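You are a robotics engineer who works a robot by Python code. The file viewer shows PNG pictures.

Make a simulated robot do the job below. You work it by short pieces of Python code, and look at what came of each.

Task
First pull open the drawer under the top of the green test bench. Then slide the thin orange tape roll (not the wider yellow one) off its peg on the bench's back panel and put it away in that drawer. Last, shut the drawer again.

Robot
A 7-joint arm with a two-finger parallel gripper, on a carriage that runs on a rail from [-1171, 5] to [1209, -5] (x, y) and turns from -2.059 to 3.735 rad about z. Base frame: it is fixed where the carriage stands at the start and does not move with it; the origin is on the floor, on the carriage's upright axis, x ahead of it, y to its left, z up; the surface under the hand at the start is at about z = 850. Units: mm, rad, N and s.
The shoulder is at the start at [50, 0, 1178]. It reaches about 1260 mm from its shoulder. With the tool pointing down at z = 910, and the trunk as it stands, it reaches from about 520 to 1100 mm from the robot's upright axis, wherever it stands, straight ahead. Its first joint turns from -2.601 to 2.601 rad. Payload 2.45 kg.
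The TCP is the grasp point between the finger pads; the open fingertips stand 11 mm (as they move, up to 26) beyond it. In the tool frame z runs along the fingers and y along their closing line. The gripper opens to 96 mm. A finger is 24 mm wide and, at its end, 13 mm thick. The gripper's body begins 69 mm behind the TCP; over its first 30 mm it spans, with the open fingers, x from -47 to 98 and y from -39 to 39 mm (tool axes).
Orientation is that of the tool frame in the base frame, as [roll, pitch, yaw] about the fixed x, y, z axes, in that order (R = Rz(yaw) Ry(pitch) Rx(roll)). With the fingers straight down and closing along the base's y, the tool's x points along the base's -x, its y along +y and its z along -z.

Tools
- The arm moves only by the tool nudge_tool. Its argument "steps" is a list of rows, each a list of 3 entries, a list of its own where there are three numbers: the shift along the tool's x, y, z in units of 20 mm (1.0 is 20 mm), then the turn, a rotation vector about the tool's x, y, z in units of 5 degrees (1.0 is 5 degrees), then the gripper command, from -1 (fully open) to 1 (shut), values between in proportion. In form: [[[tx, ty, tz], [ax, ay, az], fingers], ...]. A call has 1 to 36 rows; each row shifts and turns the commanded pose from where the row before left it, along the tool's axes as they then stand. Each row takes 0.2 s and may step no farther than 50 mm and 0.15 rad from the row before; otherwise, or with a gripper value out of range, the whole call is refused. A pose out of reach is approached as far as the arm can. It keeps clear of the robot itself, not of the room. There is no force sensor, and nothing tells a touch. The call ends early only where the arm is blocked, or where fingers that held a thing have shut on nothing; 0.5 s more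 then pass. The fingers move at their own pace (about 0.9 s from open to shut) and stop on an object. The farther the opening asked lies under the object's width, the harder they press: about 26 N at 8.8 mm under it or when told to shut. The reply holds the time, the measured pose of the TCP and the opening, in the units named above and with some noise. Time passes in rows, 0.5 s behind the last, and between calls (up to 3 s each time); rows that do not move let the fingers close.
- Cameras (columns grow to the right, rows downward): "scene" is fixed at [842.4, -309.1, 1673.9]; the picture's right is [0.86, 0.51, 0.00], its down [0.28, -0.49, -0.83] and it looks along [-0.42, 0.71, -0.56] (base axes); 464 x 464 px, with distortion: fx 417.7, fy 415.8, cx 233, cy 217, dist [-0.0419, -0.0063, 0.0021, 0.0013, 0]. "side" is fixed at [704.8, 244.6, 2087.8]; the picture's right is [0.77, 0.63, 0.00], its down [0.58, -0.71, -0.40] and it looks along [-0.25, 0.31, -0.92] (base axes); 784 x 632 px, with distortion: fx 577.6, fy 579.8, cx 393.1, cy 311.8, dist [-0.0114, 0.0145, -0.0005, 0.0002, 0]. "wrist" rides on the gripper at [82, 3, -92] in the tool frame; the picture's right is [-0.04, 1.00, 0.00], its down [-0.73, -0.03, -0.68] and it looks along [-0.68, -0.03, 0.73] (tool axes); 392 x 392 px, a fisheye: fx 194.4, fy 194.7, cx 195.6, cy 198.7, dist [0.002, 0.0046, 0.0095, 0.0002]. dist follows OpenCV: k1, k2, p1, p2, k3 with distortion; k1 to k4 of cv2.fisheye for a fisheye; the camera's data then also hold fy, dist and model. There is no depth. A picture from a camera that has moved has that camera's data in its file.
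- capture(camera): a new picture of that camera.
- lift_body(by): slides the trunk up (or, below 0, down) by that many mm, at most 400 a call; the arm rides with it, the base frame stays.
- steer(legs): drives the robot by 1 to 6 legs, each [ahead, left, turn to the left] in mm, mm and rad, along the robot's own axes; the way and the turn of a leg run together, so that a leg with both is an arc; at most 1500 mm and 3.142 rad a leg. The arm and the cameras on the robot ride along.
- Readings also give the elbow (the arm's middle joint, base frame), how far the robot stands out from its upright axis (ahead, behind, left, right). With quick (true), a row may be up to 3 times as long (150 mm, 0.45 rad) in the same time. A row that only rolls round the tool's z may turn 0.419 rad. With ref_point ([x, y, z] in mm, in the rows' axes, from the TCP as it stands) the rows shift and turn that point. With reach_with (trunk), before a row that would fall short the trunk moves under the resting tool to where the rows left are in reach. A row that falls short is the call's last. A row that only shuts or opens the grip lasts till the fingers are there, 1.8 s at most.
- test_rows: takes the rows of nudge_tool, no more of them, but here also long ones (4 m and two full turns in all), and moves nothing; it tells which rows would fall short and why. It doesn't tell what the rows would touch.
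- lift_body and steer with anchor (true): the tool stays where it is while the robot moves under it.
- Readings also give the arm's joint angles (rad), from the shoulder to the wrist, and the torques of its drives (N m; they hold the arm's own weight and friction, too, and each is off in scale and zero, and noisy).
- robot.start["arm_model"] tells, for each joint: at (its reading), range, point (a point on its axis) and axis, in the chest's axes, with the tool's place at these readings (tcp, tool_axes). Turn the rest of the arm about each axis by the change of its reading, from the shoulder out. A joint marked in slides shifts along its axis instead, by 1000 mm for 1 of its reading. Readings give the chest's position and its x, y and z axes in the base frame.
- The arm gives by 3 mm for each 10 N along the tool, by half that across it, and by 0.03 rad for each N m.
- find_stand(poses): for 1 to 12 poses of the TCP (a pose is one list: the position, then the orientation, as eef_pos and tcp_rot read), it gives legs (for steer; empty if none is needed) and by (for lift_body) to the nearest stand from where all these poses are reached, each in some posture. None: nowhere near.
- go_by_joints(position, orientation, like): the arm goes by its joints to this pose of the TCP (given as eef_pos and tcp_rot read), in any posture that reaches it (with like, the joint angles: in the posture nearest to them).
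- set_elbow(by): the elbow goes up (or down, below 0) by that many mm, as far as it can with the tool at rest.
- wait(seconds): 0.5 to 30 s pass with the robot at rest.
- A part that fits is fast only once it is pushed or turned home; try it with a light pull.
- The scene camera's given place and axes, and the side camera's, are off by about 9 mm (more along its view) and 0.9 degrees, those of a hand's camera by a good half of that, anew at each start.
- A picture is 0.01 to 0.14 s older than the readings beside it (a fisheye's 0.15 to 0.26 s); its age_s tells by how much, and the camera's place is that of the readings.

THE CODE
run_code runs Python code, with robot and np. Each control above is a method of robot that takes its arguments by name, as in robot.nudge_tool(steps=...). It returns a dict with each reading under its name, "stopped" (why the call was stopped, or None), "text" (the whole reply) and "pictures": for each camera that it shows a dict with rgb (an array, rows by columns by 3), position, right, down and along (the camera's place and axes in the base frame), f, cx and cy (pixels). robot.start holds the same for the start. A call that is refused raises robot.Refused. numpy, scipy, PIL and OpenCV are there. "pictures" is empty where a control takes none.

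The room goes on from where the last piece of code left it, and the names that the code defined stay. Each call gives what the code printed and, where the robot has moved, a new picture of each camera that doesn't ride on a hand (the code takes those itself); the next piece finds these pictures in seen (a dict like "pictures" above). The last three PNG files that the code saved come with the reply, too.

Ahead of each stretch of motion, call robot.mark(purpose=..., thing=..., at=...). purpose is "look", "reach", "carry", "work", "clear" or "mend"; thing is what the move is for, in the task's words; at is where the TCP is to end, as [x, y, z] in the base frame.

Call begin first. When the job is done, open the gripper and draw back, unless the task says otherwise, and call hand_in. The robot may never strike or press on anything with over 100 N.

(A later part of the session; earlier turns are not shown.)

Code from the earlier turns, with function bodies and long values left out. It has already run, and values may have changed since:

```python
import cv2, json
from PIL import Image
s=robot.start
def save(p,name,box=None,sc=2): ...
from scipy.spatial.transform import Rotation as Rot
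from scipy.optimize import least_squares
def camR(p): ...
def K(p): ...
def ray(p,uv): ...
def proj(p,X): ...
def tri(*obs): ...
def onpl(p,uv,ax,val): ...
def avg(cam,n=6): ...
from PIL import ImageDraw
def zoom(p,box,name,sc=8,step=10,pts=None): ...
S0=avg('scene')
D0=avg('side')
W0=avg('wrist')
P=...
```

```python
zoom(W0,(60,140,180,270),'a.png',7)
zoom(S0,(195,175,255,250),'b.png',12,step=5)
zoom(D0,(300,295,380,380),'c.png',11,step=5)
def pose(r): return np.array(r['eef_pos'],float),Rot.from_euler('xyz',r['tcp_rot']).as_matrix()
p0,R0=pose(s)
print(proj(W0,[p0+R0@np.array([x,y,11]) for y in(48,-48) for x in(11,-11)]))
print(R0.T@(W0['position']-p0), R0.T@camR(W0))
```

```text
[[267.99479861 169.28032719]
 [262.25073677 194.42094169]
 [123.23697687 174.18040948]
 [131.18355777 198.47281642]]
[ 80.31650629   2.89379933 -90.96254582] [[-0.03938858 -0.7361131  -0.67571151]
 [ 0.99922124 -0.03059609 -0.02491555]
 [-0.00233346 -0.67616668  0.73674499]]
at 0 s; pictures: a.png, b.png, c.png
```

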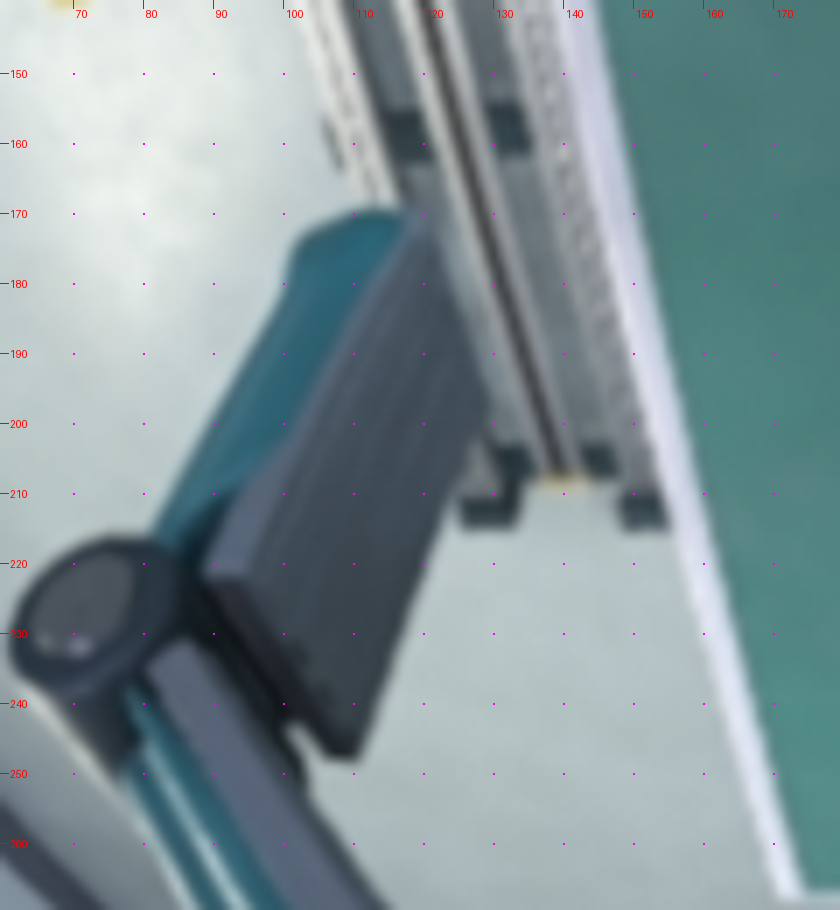

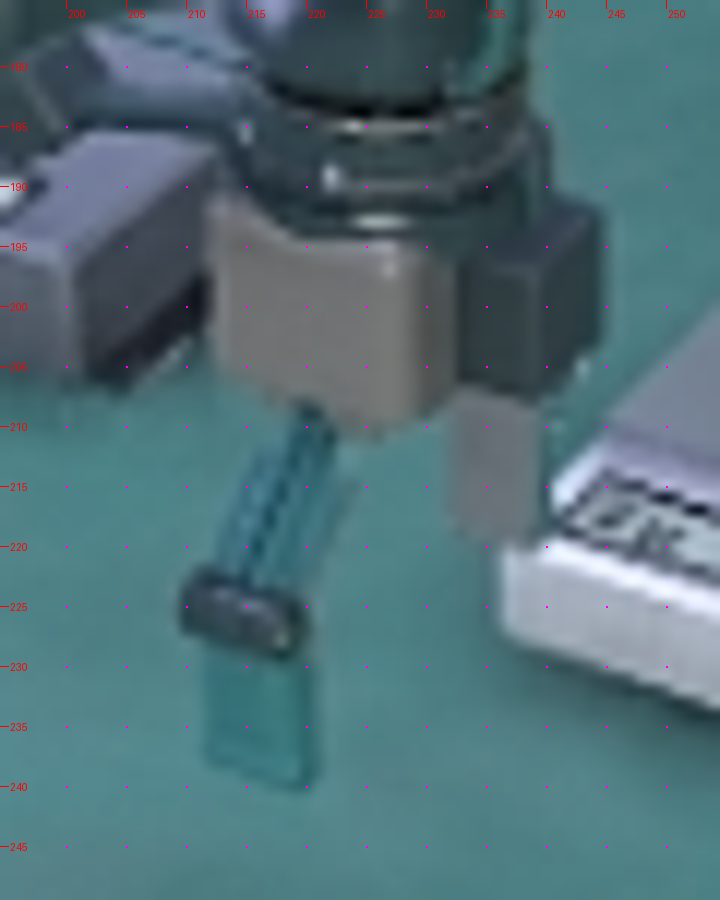

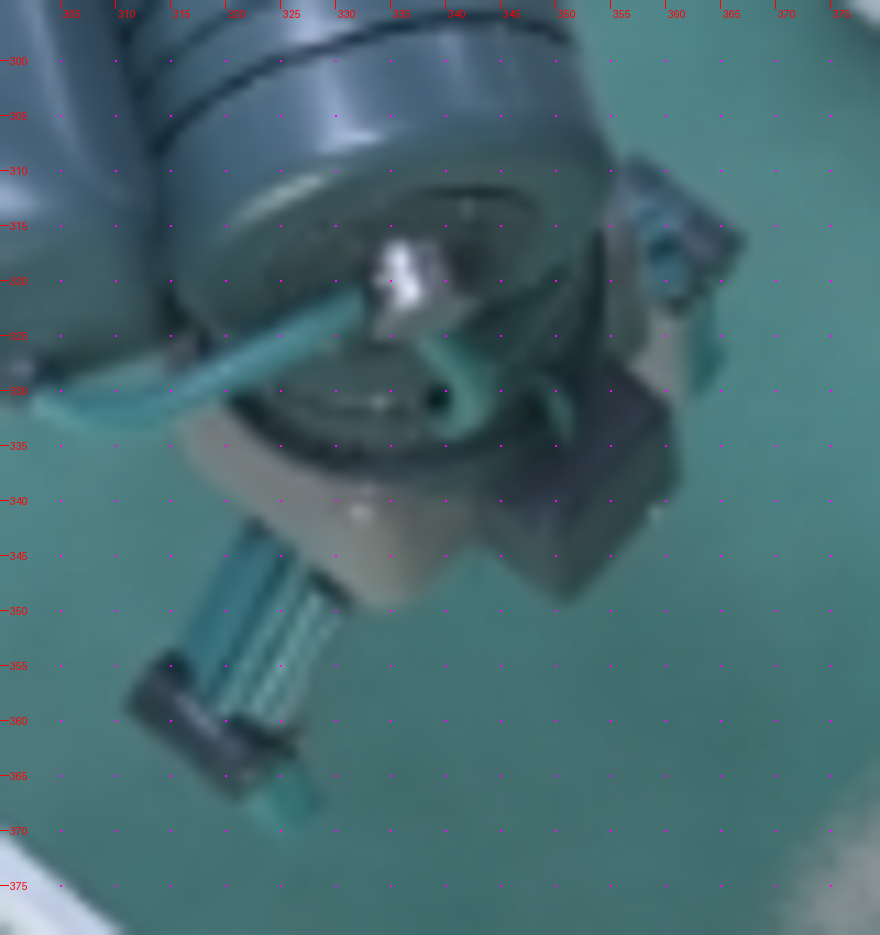

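```python
PIC={'S':S0,'D':D0,'W0':W0}
OBS={k:{n:uv for n,uv in zip(('S','D','W0'),v) if uv} for k,v in P.items()}
OBS['matFR']['W0']=(174.3,266.8); OBS['btn']['W0']=(333.6,179.6); OBS['plateFR']['W0']=(344.5,191)
OBS['lcdBR']={'S':(267.3,221),'D':(415.5,299.7),'W0':(351,151.5)}
OBS['lcdFR']={'S':(263.7,226.3),'D':(408.8,308),'W0':(336.7,150.5)}
OBS['lcdBL']={'S':(244,213.6),'D':(387.5,278.5),'W0':(370.5,94)}
OBS['lcdFL']={'S':(240.2,218.5),'D':(379.8,286.6),'W0':(354.7,89.5)}
SIG={'stain':2.5,'hL':1.2,'hR':1.2,'plateFR':1.2}
# known world points (pic, uv, X, sigma px)
KN=[('S',(211.7,238),(354,423.5,989.5),1.2),('S',(220.2,240.4),(378,423.5,989.5),1.2),
    ('S',(232.2,218.3),(355,529.2,989.5),1.2),('S',(239,220.2),(377,529.2,989.5),1.2),
    ('D',(361.5,331),(377,529.2,989.5),1.5),('D',(326,370.3),(378,423.5,989.5),1.5),
    ('W0',(277,164),(355,529.2,989.5),2.5),('W0',(269.5,193),(377,529.2,989.5),2.5),
    ('W0',(121,170.5),(355,433.2,989.5),2.5),('W0',(129.7,198),(377,433.2,989.5),2.5)]
# mat edge samples by subpixel search
def edge_pts(p,A,B,n=10,w=6):
    out=[];img=p['rgb'].astype(np.float32)[:,:,0]
    for t in np.linspace(0,1,n):
        X=np.array(A)*(1-t)+np.array(B)*t; u=proj(p,X)[0]; dv=proj(p,X+(np.array(B)-A)*.01)[0]-u; dv/=np.linalg.norm(dv)
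        nr=np.array([-dv[1],dv[0]]); c=proj(p,X+(np.array([400,700,850])-X)*.02)[0]-u
        if nr@c>0: nr=-nr
        ss=np.arange(-w-4,w+4,.25); q=(u[None]+ss[:,None]*nr).astype(np.float32)
        if q.min()<1 or q[:,0].max()>img.shape[1]-2 or q[:,1].max()>img.shape[0]-2: continue
        v=cv2.remap(img,q[:,:1],q[:,1:],cv2.INTER_LINEAR).ravel()
        g=cv2.remap(p['rgb'].astype(np.float32)[:,:,1],q[:,:1],q[:,1:],cv2.INTER_LINEAR).ravel()
        if g[0]-v[0]<25 or v.max()-v[0]<70: continue
        th=v[0]+.45*(v.max()-v[0]); i=np.argmax(v>th)
        out.append(q[i-1]+(q[i]-q[i-1])*(th-v[i-1])/(v[i]-v[i-1]))
    return out
ED=[]
for n,segs in {'D':[((-780,434,850),(-50,430,850),'f'),((260,428,850),(720,418,850),'f'),((760,450,850),(762,640,850),'r'),((764,860,850),(766,1040,850),'r')],
               'S':[((-150,426,850),(710,424,850),'f'),((745,450,850),(743,650,850),'r')],
               'W0':[((240,411,850),(700,411,850),'f'),((749,440,850),(749,640,850),'r')]}.items():
    for A,B,k in segs:
        e=edge_pts(PIC[n],A,B,6); print(n,k,len(e))
        ED+= [(n,uv,k) for uv in e]
def corr(p,c):
    q=dict(p); R=camR(p); R2=R@Rot.from_rotvec(c[3:]).as_matrix()
    q['position']=np.array(p['position'])+R@c[:3]; q['right'],q['down'],q['along']=R2.T; return q
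CC=np.zeros(18)
def fix(p,kind): return corr(p,CC[{'S':0,'D':6,'W':12}[kind]:][:6])
def bundle(verbose=True):
    global CC,PT,G
    names=list(OBS); X0=np.concatenate([tri(*[(PIC[n],uv) for n,uv in OBS[k].items()])[0] for k in names])
    def res(x,rep=False):
        c=x[:18]; z,yaw=x[18:20]; X=dict(zip(names,x[20:].reshape(-1,3)))
        C={n:corr(p,c[{'S':0,'D':6,'W':12}[n[0]]:][:6]) for n,p in PIC.items()}
        r=[c/np.array([5,5,9,.009,.009,.009]*2+[3,3,5,.0055,.0055,.0055]),[(z-850)/3,(yaw+.0042)/.01,(X['matFR'][2]-z)/.3,(X['matBR'][2]-z)/.3,(X['stain'][2]-z)/.3,(X['hL'][2]-X['hR'][2])/.5,(X['pegO'][2]-X['pegY'][2])/1]]
        for k in names:
            for n,uv in OBS[k].items():
                e=proj(C[n],X[k])[0]-uv; r.append(e/SIG.get(k,.6))
                if rep and np.abs(e).max()>1: print('  res',k,n,e.round(1))
        for n,uv,Xk,sg in KN:
            e=proj(C[n],Xk)[0]-uv; r.append(e/sg)
            if rep: print('  kn',n,e.round(1))
        ex=np.array([np.cos(yaw),np.sin(yaw),0]);ey=np.array([-np.sin(yaw),np.cos(yaw),0]);ee=[]
        for n,uv,k in ED:
            o,d=ray(C[n],uv);Q=o+d*(z-o[2])/d[2]; ee.append((Q-X['matFR'])@(ey if k=='f' else ex))
        if rep: print('  edges',np.round(ee,1))
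        r.append(np.array(ee)/1.5)
        return np.concatenate(r)
    x0=np.r_[np.zeros(18),850,0,X0]
    sol=least_squares(res,x0,x_scale='jac')
    CC=sol.x[:18];G=sol.x[18:20];PT=dict(zip(names,sol.x[20:].reshape(-1,3)))
    if verbose:
        res(sol.x,True); print(CC.reshape(3,6).round(4),G,sol.cost)
        sd=np.sqrt(np.diag(np.linalg.inv(sol.jac.T@sol.jac)))[20:].reshape(-1,3)
        for k,e in zip(names,sd): print(k,PT[k].round(1),e.round(1))
np.set_printoptions(suppress=True,linewidth=150)
bundle()
S=fix(S0,'S');D=fix(D0,'D')
```

```text
D f 6
D f 6
D r 6
D r 5
S f 5
S r 6
W0 f 6
W0 r 6
  kn S [ 0.1 -0.1]
  kn S [-0.7  0.3]
  kn S [-0.2  0.1]
  kn S [-0.2  0.4]
  kn D [-0.2  0.7]
  kn D [0.6 0.1]
  kn W0 [-1.5  1.6]
  kn W0 [-0.7 -0.7]
  kn W0 [ 0.7 -0.1]
  kn W0 [ 0.5 -1.7]
  edges [ 0.   0.1 -0.1 -0.   0.1  0.3 -0.2  0.1 -0.1  0.1  0.2 -0.2  0.2  0.2  0.3 -0.1 -0.1  0.  -0.5 -0.5 -0.6 -0.6 -0.2  0.7  0.3  0.3  0.1 -0.4  0.3
  0.7  0.8 -0.1  0.6  0.   0.2 -0.  -0.   0.1 -0.1 -0.3 -0.4  0.4  0.6 -0.9 -0.8  0.5]
[[-2.7335  4.1581 -1.6364 -0.0105  0.0077  0.0018]
 [-4.0114 -0.1475  4.2382 -0.0065 -0.005  -0.0108]
 [-2.1061  0.9083  7.787  -0.0052  0.0006 -0.0005]] [847.48288051  -0.00082769] 11.223796934151459
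matFR [757.9 408.2 847.5] [2.4 1.7 1.6]
matBR [ 756.7 1063.1  847.5] [3.3 4.4 1.6]
btn [439.1 678.8 894.8] [1.5 2.  1.9]
cap [598.1 967.1 914.1] [2.7 4.9 4.8]
redBR [742.9 831.  903.5] [2.8 3.9 4.2]
redBL [643.4 833.  902.2] [2.5 3.9 4.3]
grBL [529.9 834.1 901.8] [2.3 3.9 4.4]
plateFR [458.8 709.3 898.2] [2.2 3.1 3. ]
pegO [ 580.   993.1 1177.7] [2.7 4.5 3.3]
pegY [ 440.2  993.2 1177.8] [2.7 4.5 3.3]
ringO [ 579.8 1049.4 1138.3] [2.9 5.3 4.1]
hL [404.3 381.3 736.6] [3.  3.1 5.8]
hR [542.4 379.7 736.6] [2.8 3.1 5.8]
stain [448.7 524.8 847.5] [3.3 3.1 1.6]
lcdBR [391.3 692.  892.7] [1.4 2.2 2.1]
lcdFR [392.7 666.2 890.7] [1.4 2.  2.1]
lcdBL [307.9 691.4 893.2] [1.4 2.6 2.5]
lcdFL [308.2 664.6 891.4] [1.3 2.4 2.6]
at 0 s; pictures: none, as the robot has not moved
```

```python
for z in (732,737,742):
    print(z,[onpl(S,uv,2,z) for uv in[(228,323),(256,335.5),(228,311),(270.3,329.8)]],[onpl(D,uv,2,z) for uv in[(343,431),(370,453.3),(339.5,416.5),(385,455.5)]])
print('front',[onpl(S,uv,1,424) for uv in[(180,304.5),(329,372.5),(178,277)]])
print('top edge',onpl(S,(351,341),2,847.5),onpl(S,(350,349),1,401))
print('peg base',onpl(D,(623.5,155),0,580),onpl(D,(623.5,155),2,1177.7))
print('ring',[onpl(D,uv,1,1049.4) for uv in[(587.3,171),(612,198.3),(627.5,183),(604,157)]])
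def fk(q):
    m=s['arm_model'];R=np.eye(3);t=np.zeros(3);pts=[]
    for i in range(7):
        a=np.array(m['axis'][i]);a=a/np.linalg.norm(a);P_=np.array(m['point'][i]);d=q[i]-m['at'][i]
        if m['slides'][i]: Ri=np.eye(3);ti=a*d*1000
        else: Ri=Rot.from_rotvec(a*d).as_matrix();ti=P_-Ri@P_
        t=R@ti+t;R=R@Ri;pts.append(R@P_+t)
    return R@np.array(m['tcp'])+t,pts
Rd=np.diag([-1.,1,-1])
def Rt(a): return Rot.from_euler('x',a,degrees=True).as_matrix()@Rd
def gcmd(gap): return float(np.clip(1-2*gap/96,-1,1))
def rows_from(p,R,seq):
    rows=[]
    for q,Q,g in seq:
        q=np.array(q,float)
        rows.append([(R.T@(q-p)/20).tolist(),(np.degrees(Rot.from_matrix(R.T@Q).as_rotvec())/5).tolist(),float(g)]);p,R=q,Q
    return rows
def bez(C,t):
    C=[np.array(c,float) for c in C]
    while len(C)>1: C=[a*(1-t)+b*t for a,b in zip(C[:-1],C[1:])]
    return C[0]
def ease(n,r=3):
    v=np.ones(n)
    for i in range(min(r,n//2)): v[i]=v[-1-i]=(i+1)/(r+1)
    return np.cumsum(v)/v.sum()
def curve(C,n,r=3):
    ts=np.linspace(0,1,300);Pp=np.array([bez(C,t) for t in ts]);L=np.r_[0,np.cumsum(np.linalg.norm(np.diff(Pp,axis=0),axis=1))]
    u=ease(n,r); return [np.array([np.interp(x*L[-1],L,Pp[:,k]) for k in range(3)]) for x in u],u
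H=np.array([473,382,737.])
for a in (60,70,80,90):
    pre=H-Rt(a)[:,2]*70
    pts,u=curve([p0,[420,330,1000],[473,270,860],pre],16)
    seq=[(q,Rt(a*x),gcmd(96-50*x)) for q,x in zip(pts,u)]+[(H,Rt(a),0),(H+[0,-280,0],Rt(a),1)]
    print(a,robot.test_rows(steps=rows_from(p0,R0,seq))['text'])
```

```text
732 [array([425.8, 384.4, 732. ]), array([516.5, 384.8, 732. ]), array([402.4, 424.2, 732. ]), array([542.3, 423.2, 732. ])] [array([431.5, 381.6, 732. ]), array([513.6, 383.3, 732. ]), array([402.3, 401.8, 732. ]), array([543.3, 401.7, 732. ])]
737 [array([428. , 380.7, 737. ]), array([518.2, 381.1, 737. ]), array([404.7, 420.2, 737. ]), array([543.9, 419.3, 737. ])] [array([432.5, 381.1, 737. ]), array([514.3, 382.8, 737. ]), array([403.4, 401.2, 737. ]), array([543.9, 401.1, 737. ])]
742 [array([430.2, 377. , 742. ]), array([519.9, 377.4, 742. ]), array([407. , 416.3, 742. ]), array([545.5, 415.3, 742. ])] [array([433.5, 380.5, 742. ]), array([514.9, 382.3, 742. ]), array([404.5, 400.6, 742. ]), array([544.5, 400.5, 742. ])]
front [array([221., 424., 663.]), array([726.4, 424. , 661.4]), array([224.2, 424. , 786.1])]
top edge [764.4 399.2 847.5] [766.7 401.  816.2]
peg base [ 580.  1090.1 1167.3] [ 581.4 1080.6 1177.7]
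ring [array([ 538.6, 1049.4, 1123.1]), array([ 608.7, 1049.4, 1093.1]), array([ 618.9, 1049.4, 1154.2]), array([ 555.4, 1049.4, 1180.9])]
60 would fall short: row 7, 8, 9, 10, 11, 12, 13 (row 7: joint 3, 4 at its end (1 is at the shoulder); short by 25.0 mm and 0.07 rad; another posture of the arm reaches the last pose; with reach_with the robot looks for a place from which the rows are in reach)
70 would fall short: row 6, 7, 8, 9, 10, 11, 12, 13, 14, 15 (row 6: joint 3, 4 at its end (1 is at the shoulder); short by 10.0 mm and 0.035 rad; another posture of the arm reaches the last pose; with reach_with the robot looks for a place from which the rows are in reach)
80 would fall short: row 6, 7, 8, 9, 10, 11, 12, 13, 14, 15, 16 (row 6: joint 3, 4 at its end (1 is at the shoulder); short by 23.0 mm and 0.087 rad; another posture of the arm reaches the last pose; with reach_with the robot looks for a place from which the rows are in reach)
90 would fall short: row 5, 6, 7, 8, 9, 10, 11, 12, 13, 14, 15, 16, 17 (row 5: joint 3, 4 at its end (1 is at the shoulder); short by 4.0 mm and 0.017 rad; another posture of the arm reaches the last pose; with reach_with the robot looks for a place from which the rows are in reach)
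at 0 s; pictures: scene, side
```

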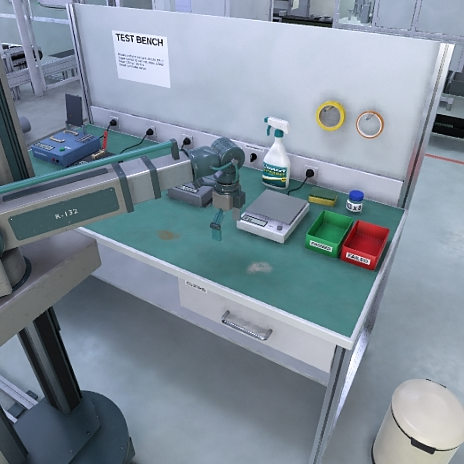

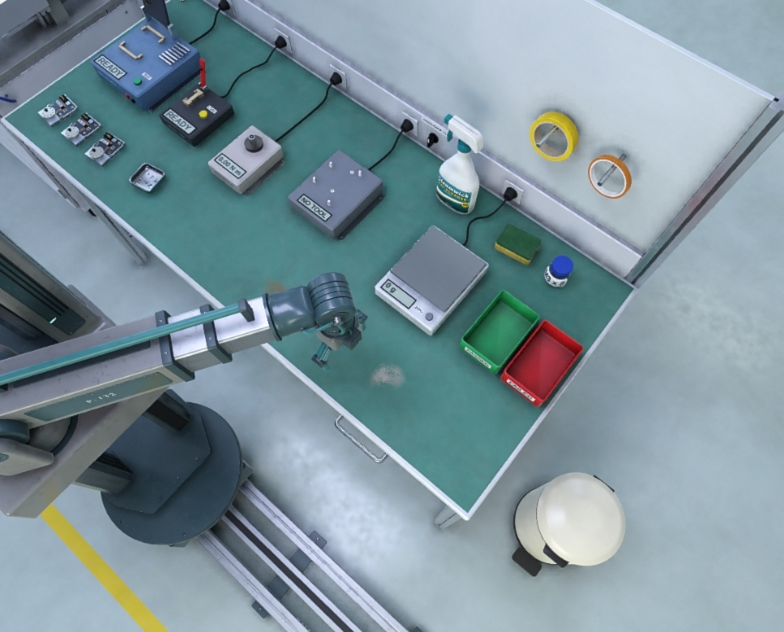

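```python
def fkR(q,chest):
    m=s['arm_model'];R=np.eye(3);t=np.zeros(3)
    for i in range(7):
        a=np.array(m['axis'][i]);a=a/np.linalg.norm(a);P_=np.array(m['point'][i]);d=q[i]-m['at'][i]
        if m['slides'][i]: Ri=np.eye(3);ti=a*d*1000
        else: Ri=Rot.from_rotvec(a*d).as_matrix();ti=P_-Ri@P_
        t=R@ti+t;R=R@Ri
    return R@np.array(m['tcp'])+t+chest,R@np.array(m['tool_axes']).T
def ik(p,R,q0,chest=np.array([0,0,1178.])):
    def ex(x): return np.r_[x[:2],x[2]/2,x[2]/2,x[3:]]
    def f(x):
        a,B=fkR(ex(x),chest); return np.r_[(a-p)/200,Rot.from_matrix(R.T@B).as_rotvec()]
    return ex(least_squares(f,np.r_[q0[:2],q0[2]+q0[3],q0[4:]]).x)
def show(seq,q,every=1,chest=np.array([0,0,1178.])):
    q=np.array(q)
    for i,(p,R,g) in enumerate(seq):
        q=ik(np.array(p),R,q,chest)
        if i%every==0 or i==len(seq)-1: print(i+1,np.round(p),np.round(p-216.6*R[:,2]),q.round(2),round(g,2))
    return q
a=75
pre=H-Rt(a)[:,2]*75
pts,u=curve([p0,[510,390,980],[520,280,840],pre],16)
seq=[(q,Rt(a*x),gcmd(96-50*x)) for q,x in zip(pts,u)]
seq2=seq+[(H,Rt(a),0)]+[(H+[0,-d,0],Rt(a),1) for d in(100,200,280)]
q=show(seq2,s['joint angles'])
print(a,robot.test_rows(steps=rows_from(p0,R0,seq2))['text'])
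seq3=[([560,200,900],Rt(78),0),([580,400,1020],Rt(82),0),([580,700,1100],Rt(88),0),([580,1040,1100],Rt(90),0),([580,900,1120],Rt(90),0),([540,500,1020],Rt(40),0),([500,300,900],Rt(0),0),([500,280,700],Rt(0),0)]
show(seq3,q)
print(a,robot.test_rows(steps=rows_from(p0,R0,seq2+seq3))['text'])
```

```text
1 [372. 477. 999.] [ 372.  472. 1216.] [-0.97  1.64  0.06  0.06  0.01 -1.62  0.97] -0.98
2 [384. 469. 997.] [ 384.  453. 1213.] [-0.94  1.63  0.05  0.05  0.04 -1.57  0.94] -0.94
3 [401. 457. 992.] [ 401.  424. 1206.] [-0.88  1.62  0.05  0.05  0.1  -1.51  0.88] -0.88
4 [422. 439. 984.] [ 422.  385. 1193.] [-0.8   1.6   0.04  0.04  0.18 -1.42  0.79] -0.8
5 [441. 421. 972.] [ 441.  346. 1175.] [-0.72  1.57  0.03  0.03  0.27 -1.34  0.69] -0.72
6 [458. 402. 958.] [ 458.  308. 1153.] [-0.65  1.52  0.03  0.03  0.38 -1.26  0.58] -0.64
7 [472. 384. 941.] [ 472.  270. 1125.] [-0.57  1.47  0.02  0.02  0.5  -1.19  0.45] -0.56
8 [484. 366. 922.] [ 484.  234. 1093.] [-0.49  1.4   0.02  0.02  0.63 -1.14  0.3 ] -0.48
9 [492. 349. 900.] [ 492.  200. 1058.] [-0.43  1.33  0.02  0.02  0.77 -1.1   0.14] -0.4
10 [497. 333. 876.] [ 497.  169. 1018.] [-0.36  1.25  0.02  0.02  0.92 -1.09 -0.02] -0.32
11 [498. 320. 850.] [498. 143. 975.] [-0.31  1.16  0.03  0.03  1.07 -1.1  -0.18] -0.24
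12 [496. 310. 823.] [496. 121. 930.] [-0.27  1.08  0.03  0.03  1.2  -1.12 -0.34] -0.16
13 [490. 305. 796.] [490. 107. 883.] [-0.24  0.99  0.04  0.04  1.33 -1.16 -0.48] -0.08
14 [482. 305. 775.] [482. 101. 847.] [-0.23  0.93  0.05  0.05  1.42 -1.19 -0.57] -0.02
15 [476. 308. 763.] [476. 100. 824.] [-0.23  0.89  0.05  0.05  1.48 -1.22 -0.63] 0.02
16 [473. 310. 756.] [473. 100. 812.] [-0.23  0.87  0.05  0.05  1.51 -1.23 -0.66] 0.04
17 [473. 382. 737.] [473. 173. 793.] [-0.39  0.87  0.07  0.07  1.61 -1.11 -0.66] 0
18 [473. 282. 737.] [473.  73. 793.] [-0.17  0.84  0.06  0.06  1.48 -1.27 -0.7 ] 1
19 [473. 182. 737.] [473. -27. 793.] [ 0.06  0.83  0.06  0.06  1.33 -1.44 -0.73] 1
20 [473. 102. 737.] [ 473. -107.  793.] [ 0.25  0.85  0.06  0.06  1.21 -1.58 -0.76] 1
75 every row is in reach
1 [560 200 900] [560. -12. 945.] [ 0.02  1.14  0.05  0.05  1.37 -1.51 -0.42] 0
2 [ 580  400 1020] [ 580.  186. 1050.] [-0.34  1.35  0.06  0.06  1.5  -1.21 -0.19] 0
3 [ 580  700 1100] [ 580.  484. 1108.] [-0.74  1.47  0.13  0.13  1.61 -0.83 -0.1 ] 0
4 [ 580 1040 1100] [ 580.  823. 1100.] [-1.    1.49  0.26  0.26  1.69 -0.58 -0.15] 0
5 [ 580  900 1120] [ 580.  683. 1120.] [-0.91  1.5   0.2   0.2   1.66 -0.66 -0.11] 0
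6 [ 540  500 1020] [ 540.  361. 1186.] [-0.63  1.58  0.07  0.07  0.59 -1.19  0.52] 0
7 [500 300 900] [ 500.  300. 1117.] [-0.59  1.46  0.04  0.04  0.   -1.46  0.59] 0
8 [500 280 700] [500. 280. 917.] [-0.56  1.11  0.07  0.07 -0.   -1.11  0.56] 0
75 every row is in reach
at 0 s; pictures: scene, side
```

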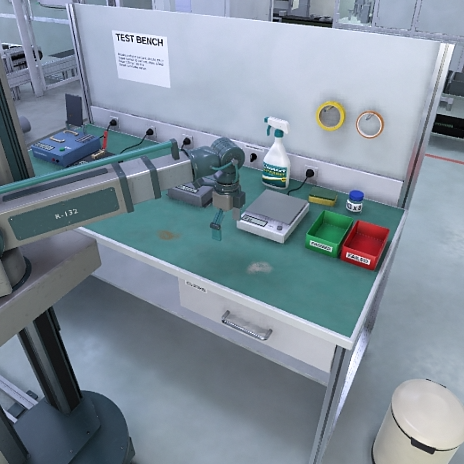

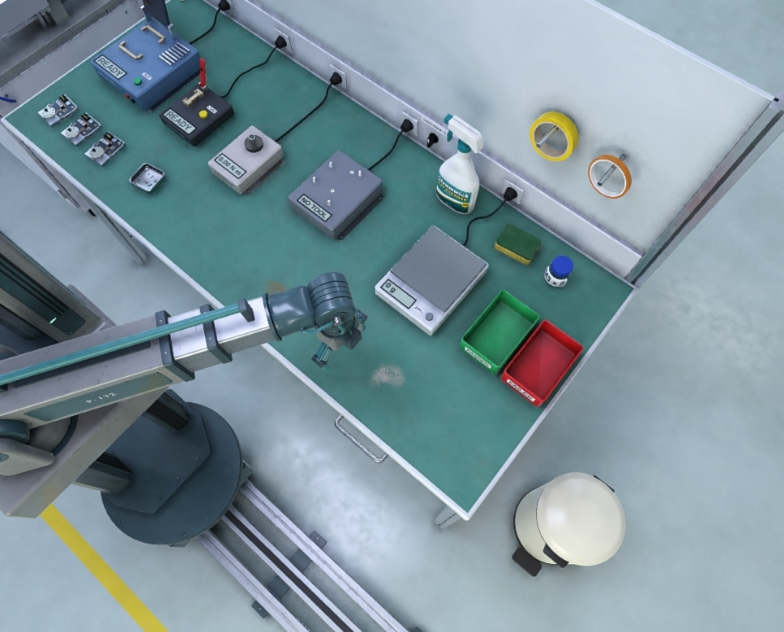

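```python
CP,CR=p0.copy(),Rd.copy()
def go(seq,**kw):
    global CP,CR,last
    r=robot.nudge_tool(steps=rows_from(CP,CR,seq),**kw); last=r
    CP,CR=np.array(seq[-1][0],float),seq[-1][1]
    p,R=pose(r)
    print('stopped',r['stopped'],'t',r['t'],'pos',p,'err',(p-CP).round(1),np.degrees(Rot.from_matrix(R@CR.T).as_rotvec()).round(2),'gap',r['finger_gap'])
    print(' q',r['joint angles'],'tau',r['joint torques'],'chest',r['chest position'])
    if r['stopped']: print(r['text'])
    return r
robot.mark(purpose='reach',thing='drawer handle',at=pre.tolist())
r=go(seq)
W1=avg('wrist');S1=avg('scene');D1=avg('side')
save(W1,'a.png',sc=2.5)
hp=[[x,381,737] for x in range(413,540,10)]+[[x,y,737] for x in(404,543.5) for y in(400,410,420)]
zoom(fix(W1,'W'),(110,30,290,260),'b.png',5,pts=proj(fix(W1,'W'),hp))
zoom(S1,(130,280,300,420),'c.png',6,pts=proj(fix(S1,'S'),hp+[CP]))
```

```text
stopped None t 3.8 pos [473.8 310.1 758.2] err [0.8 0.5 1.8] [ 0.15 -0.06 -0.21] gap 46.3
 q [-0.232, 0.869, 0.045, 0.063, 1.518, -1.225, -0.66] tau [-1.7, 16.06, -24.56, -16.67, 0.94, -0.98, 0.1] chest [-0.1, -0.0, 1177.2]
at 4 s; pictures: scene, side, a.png, b.png, c.png
```

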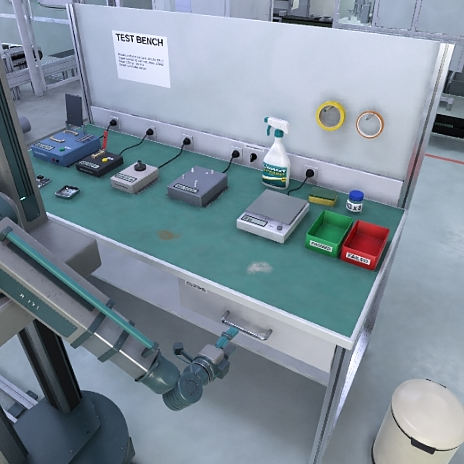

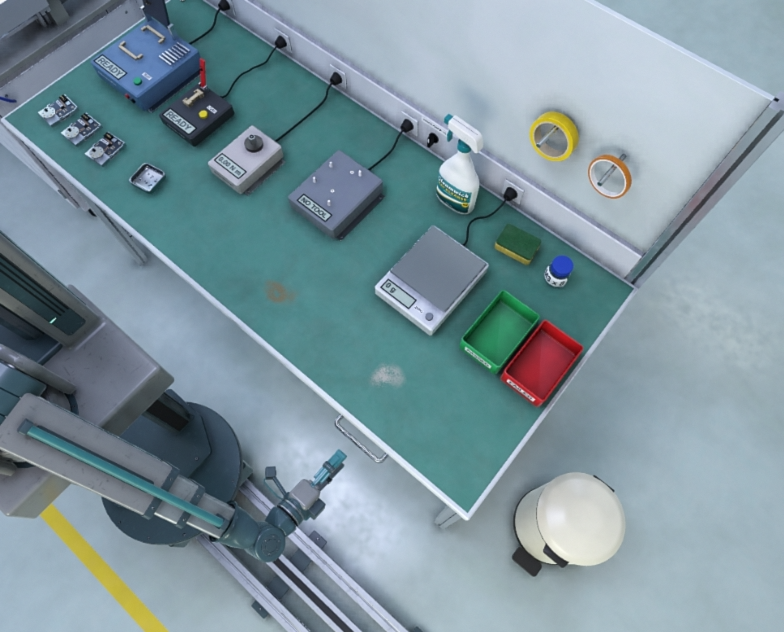

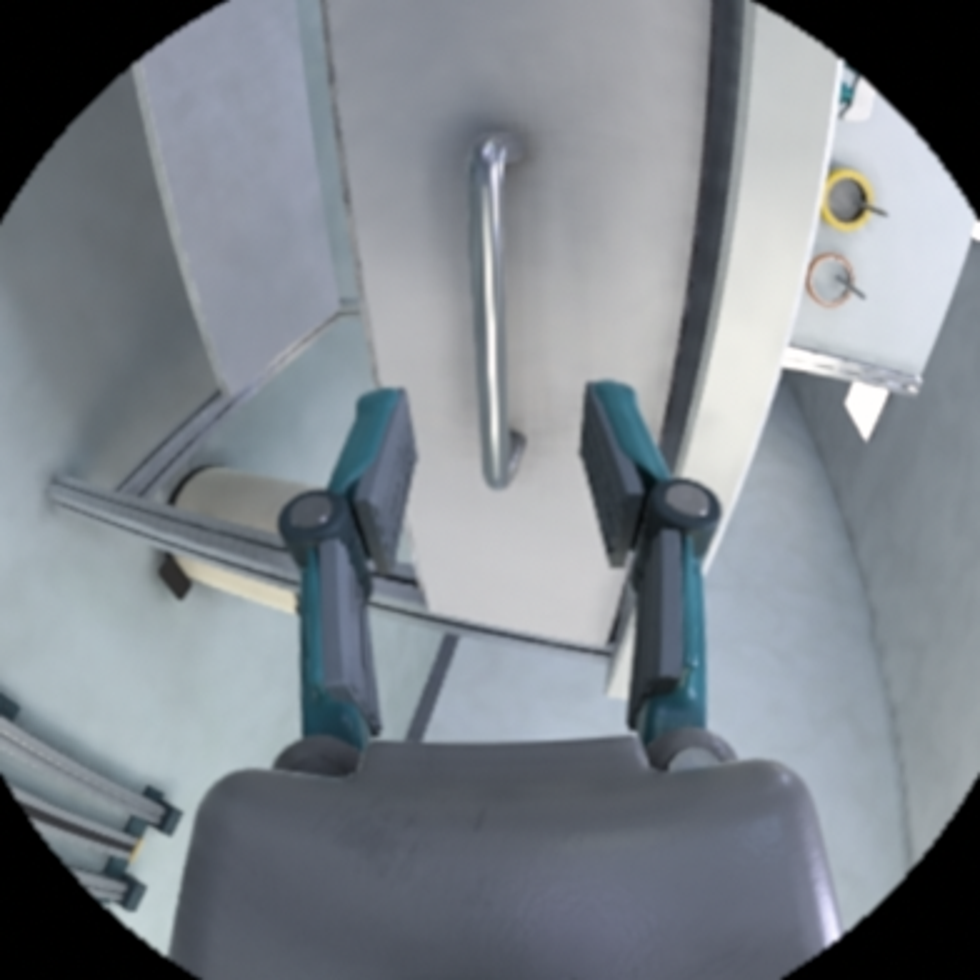

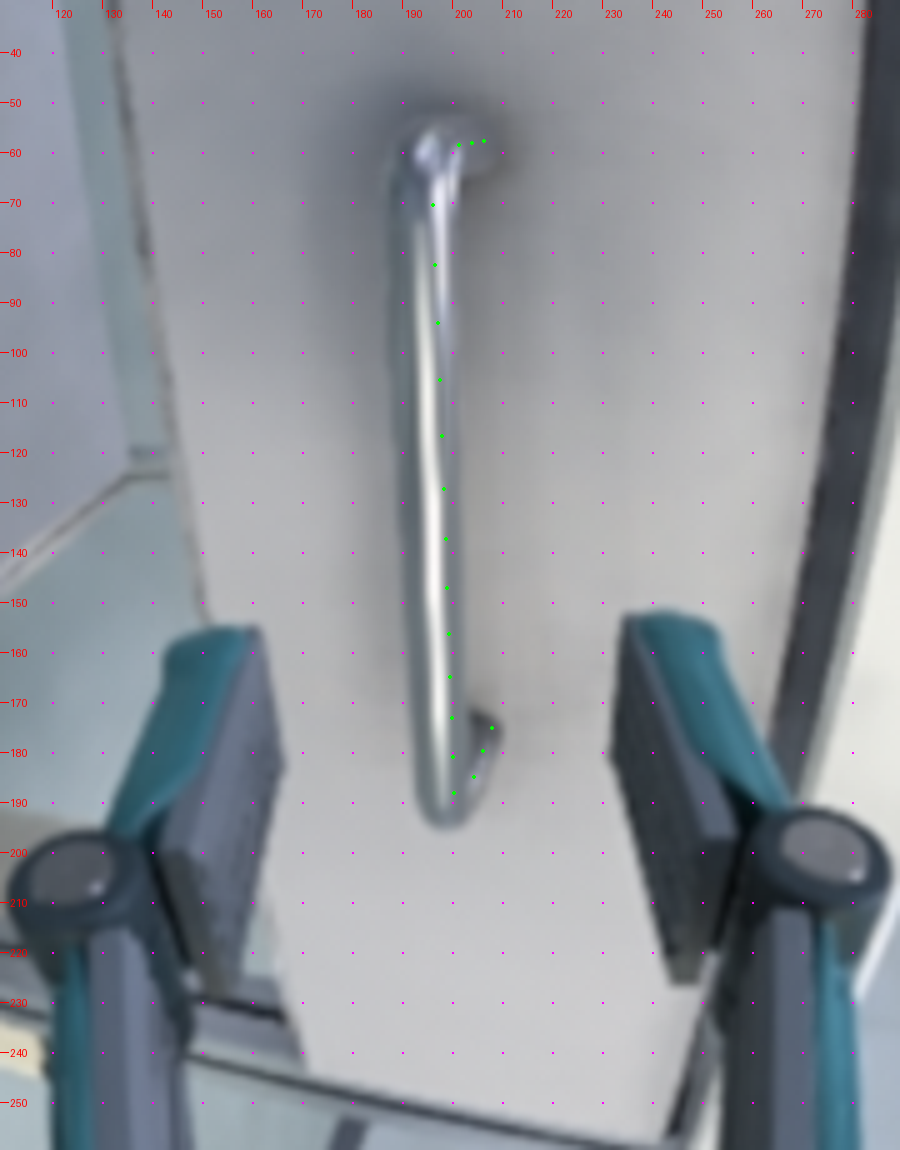

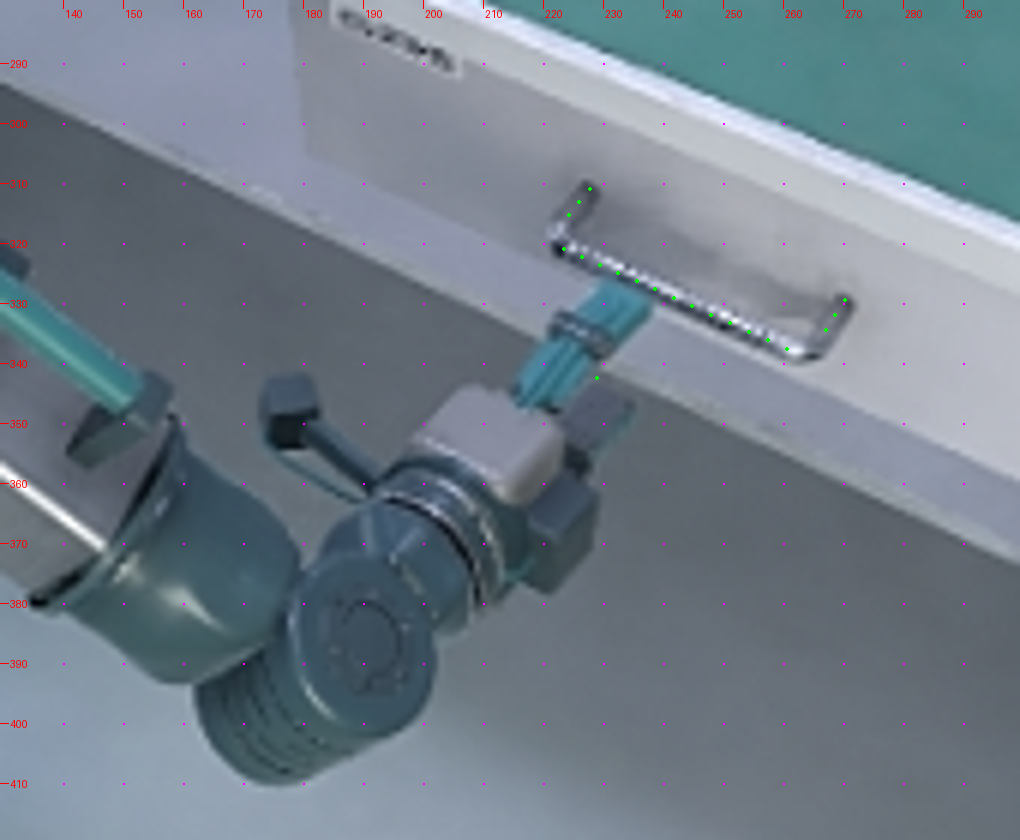

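```python
Wf=fix(W1,'W')
print([onpl(Wf,uv,1,381.5) for uv in[(194,90),(195.2,130),(197,170)]])
Hg=np.array([473.5,381.5,734.5])-Rt(75)[:,2]*2
pts,u=curve([CP,Hg],6,2)
robot.mark(purpose='reach',thing='drawer handle',at=Hg.tolist())
r=go([(q,Rt(75),gcmd(46-12*x)) for q,x in zip(pts,u)]+[(Hg,Rt(75),1)])
W2=avg('wrist',3);save(W2,'a.png',sc=2.5)
rH=r
```

```text
[array([429.5, 381.5, 734.5]), array([466.1, 381.5, 734. ]), array([509.9, 381.5, 734. ])]
stopped None t 6.0 pos [474.3 380.9 737.3] err [0.8 1.3 2.3] [ 0.26 -0.06 -0.09] gap 11.1
 q [-0.384, 0.869, 0.059, 0.079, 1.616, -1.114, -0.661] tau [-0.6, 14.81, -22.99, -15.23, 0.13, -0.4, 0.14] chest [-0.2, -0.0, 1177.3]
at 6 s; pictures: scene, side, a.png
```

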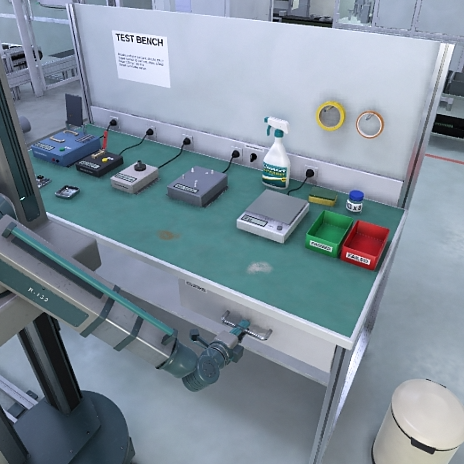

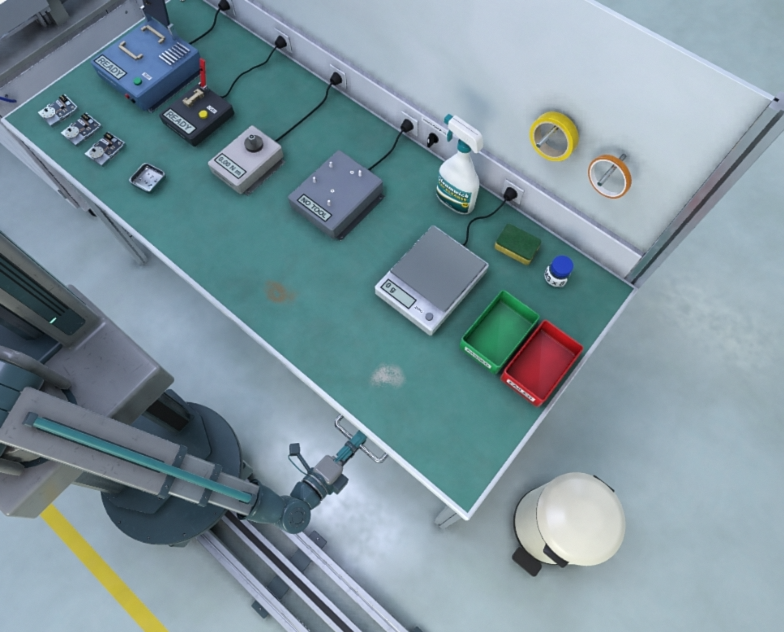

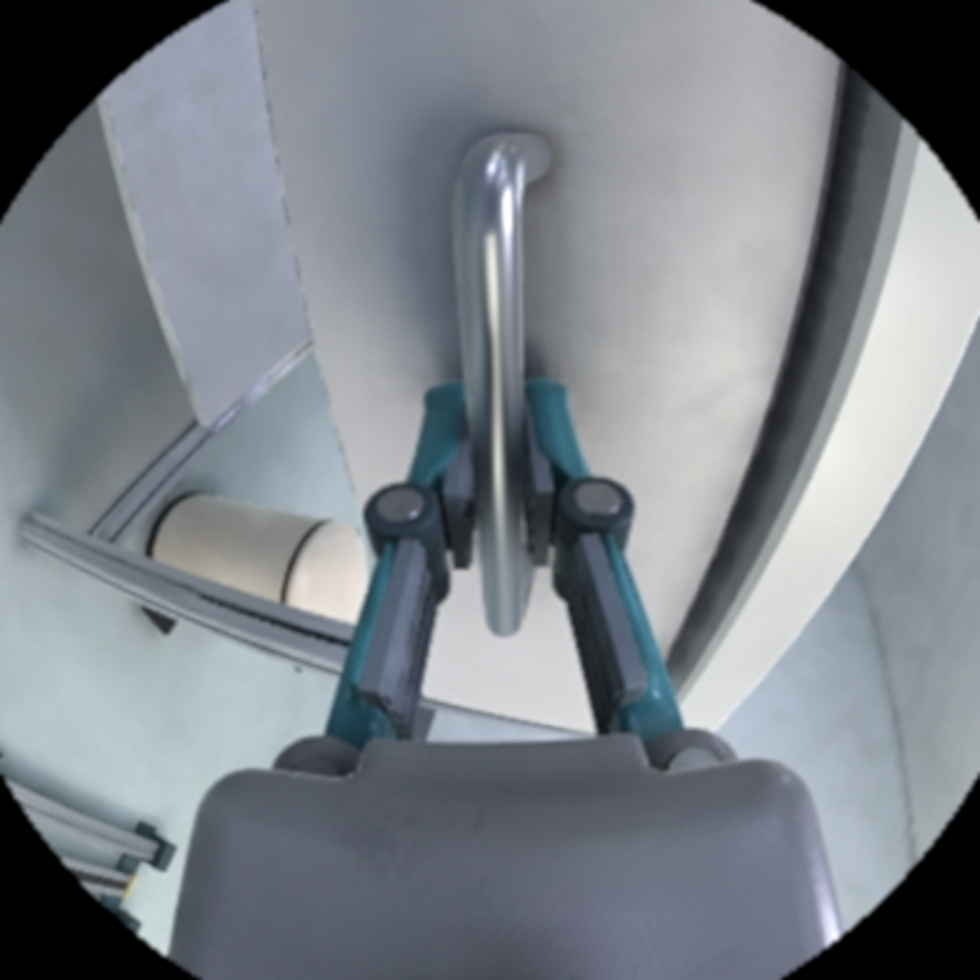

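```python
Ho=Hg+[-0.5,-220,0]
pts,u=curve([CP,Ho],16,3)
robot.mark(purpose='work',thing='drawer',at=Ho.tolist())
r=go([(q,Rt(75),1) for q in pts])
W3=avg('wrist',3);save(W3,'a.png',sc=2)
S3=avg('scene');D3=avg('side')
zoom(S3,(100,250,360,464),'b.png',4)
zoom(D3,(180,310,480,620),'c.png',4)
```

```text
stopped None t 9.6 pos [472.7 161.3 736.7] err [-0.3  1.7  1.7] [0.32 0.   0.26] gap 11.1
 q [0.112, 0.834, 0.049, 0.066, 1.304, -1.484, -0.738] tau [0.91, 12.54, -19.3, -12.05, -0.34, 0.6, 0.19] chest [-0.6, -0.0, 1177.3]
at 10 s; pictures: scene, side, a.png, b.png, c.png
```

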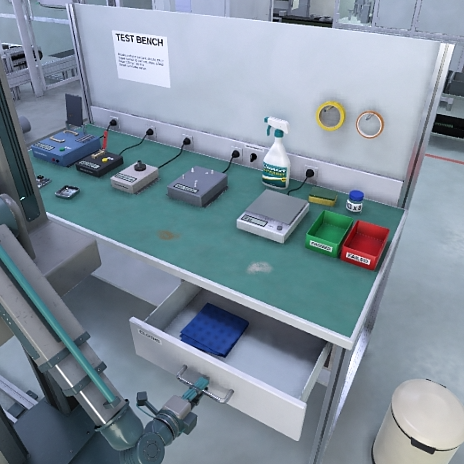

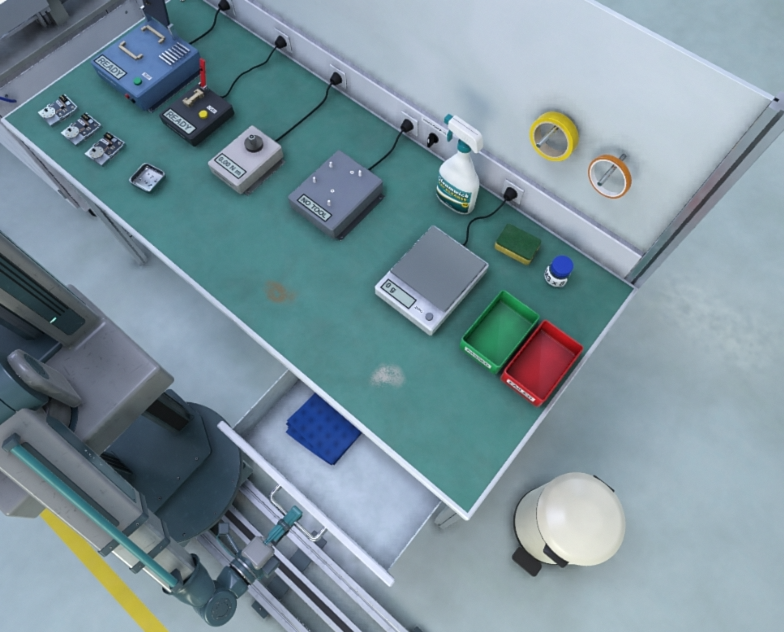

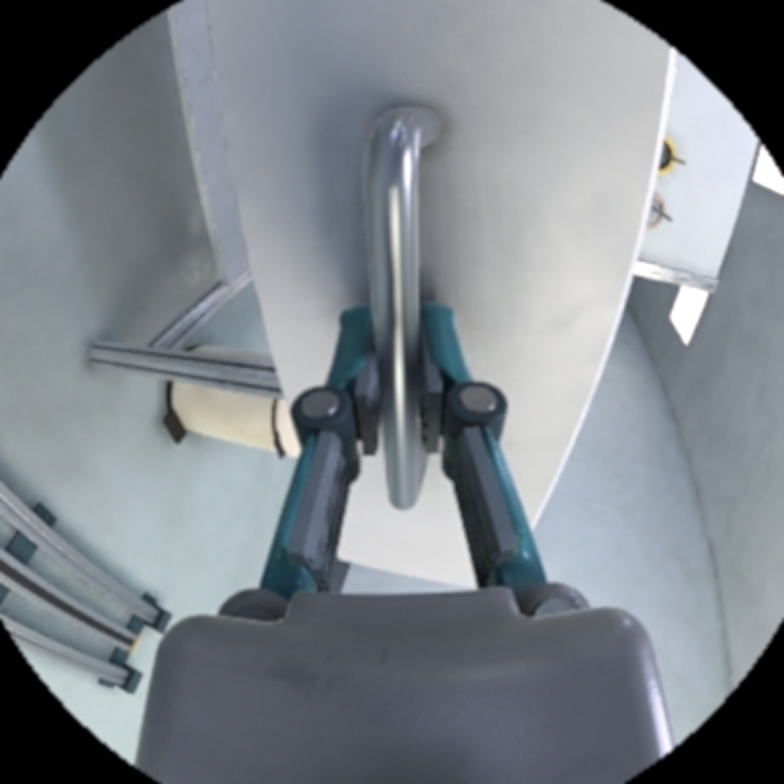

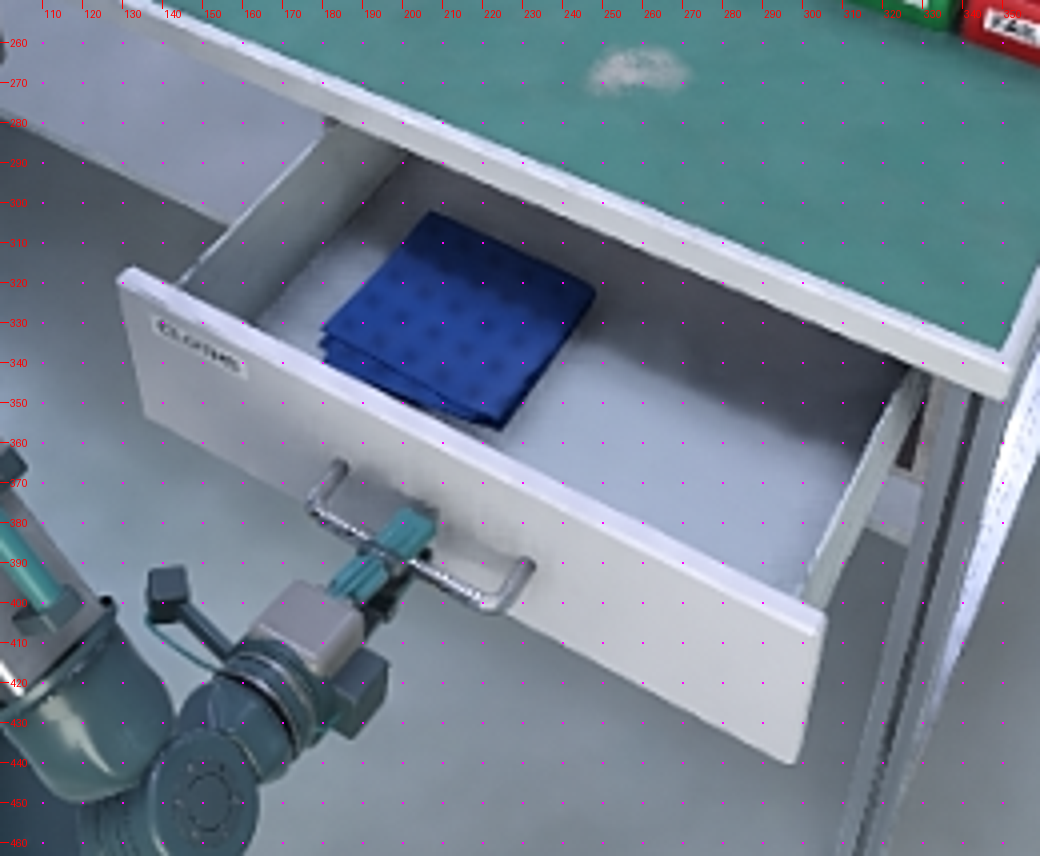

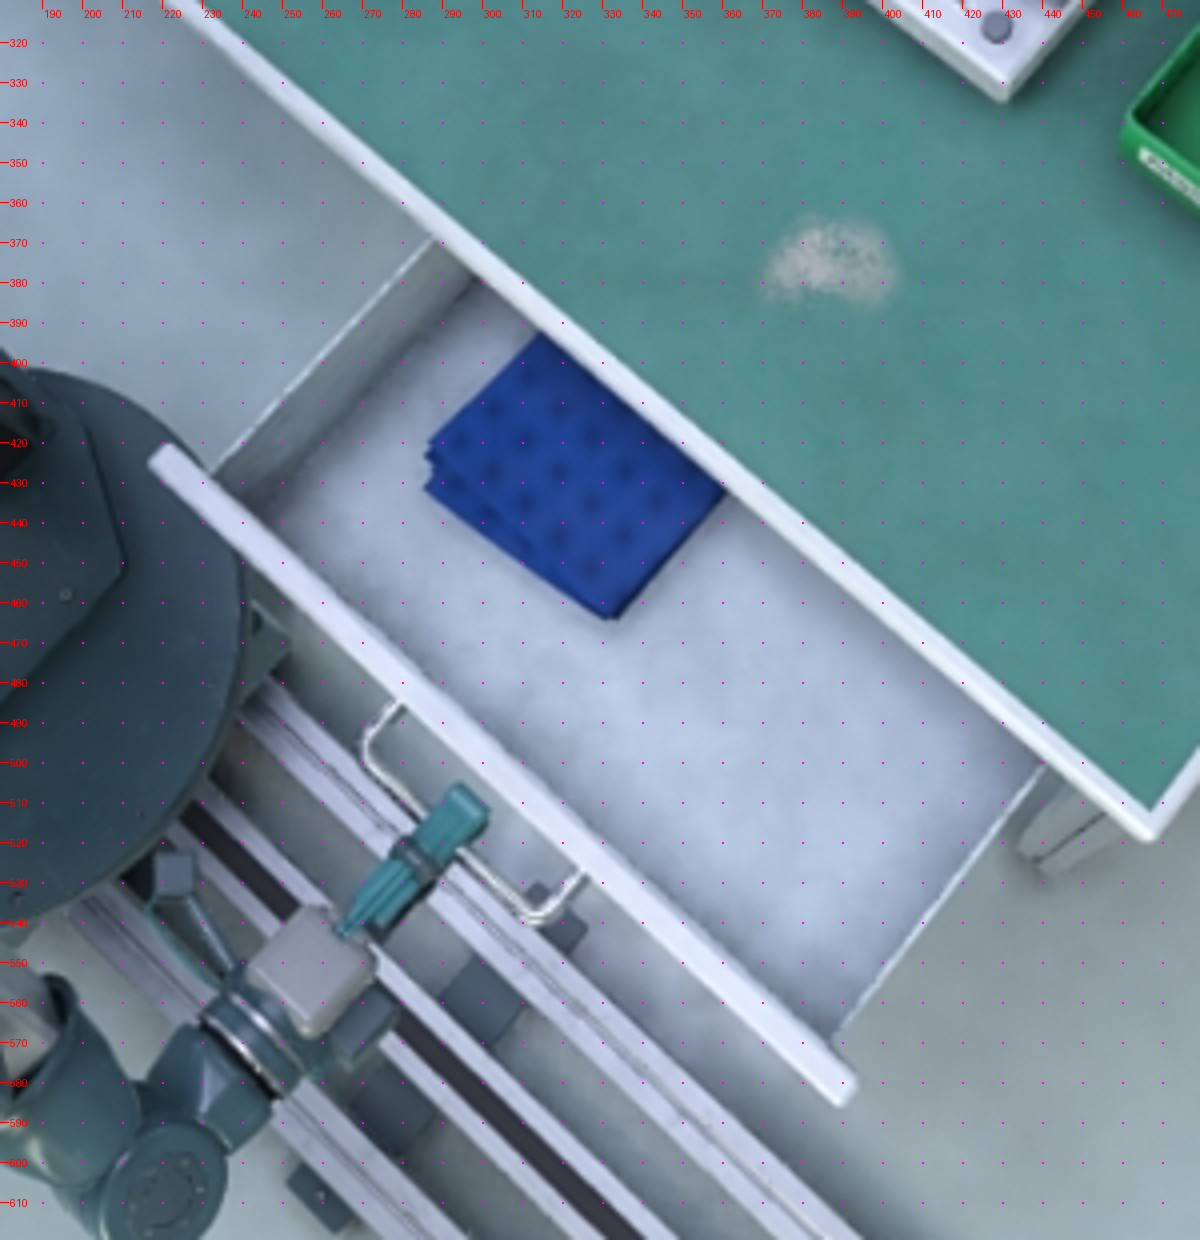

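```python
print('frontTL',tri((S,(129,319.5)),(D,(216.5,425))),'backTL',tri((S,(132.5,316)),(D,(221.3,420.3))))
print('frontTR',tri((S,(304,409)),(D,(389.5,586))),'backTR',tri((S,(306,403.5)),(D,(393.8,580))))
print('cloth FR',tri((S,(224.5,356.5)),(D,(333.5,464))),'cloth FL top',tri((S,(179.8,331)),(D,(286.5,420))))
print('left wall top',[onpl(S,uv,2,z) for uv in[(145,320)] for z in(770,780,790)],[onpl(D,uv,2,z) for uv in[(233,426),(287,369.5)] for z in(770,780,790)])
print('right wall top',[onpl(D,uv,2,780) for uv in[(390,566),(439,502)]])
zoom(S3,(140,275,230,345),'a.png',11)
zoom(D3,(220,355,320,450),'b.png',10)
zoom(W1,(310,50,370,135),'c.png',11,step=5,pts=proj(fix(W1,'W'),[PT['pegO'],PT['pegY'],PT['ringO'],[580,1090,1167]]))
```

```text
frontTL (array([223.5, 203.6, 808.7]), [1.0, 1.0]) backTL (array([224. , 217.7, 809.2]), [0.8, 0.8])
frontTR (array([725.6, 202.8, 805.1]), [0.9, 0.9]) backTR (array([724.9, 216.7, 806.1]), [0.6, 0.6])
cloth FR (array([455.8, 313.9, 679. ]), [0.2, 0.2]) cloth FL top (array([299.8, 317.4, 690.3]), [0.1, 0.1])
left wall top [array([236.8, 248.5, 770. ]), array([243.5, 242.2, 780. ]), array([250.3, 236. , 790. ])] [array([238.6, 224.6, 770. ]), array([242.1, 224.8, 780. ]), array([245.6, 224.9, 790. ]), array([239.7, 400.8, 770. ]), array([243.2, 399.6, 780. ]), array([246.7, 398.4, 790. ])]
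right wall top [array([701.9, 231.1, 780. ]), array([701.8, 395.6, 780. ])]
at 10 s; pictures: a.png, b.png, c.png
```

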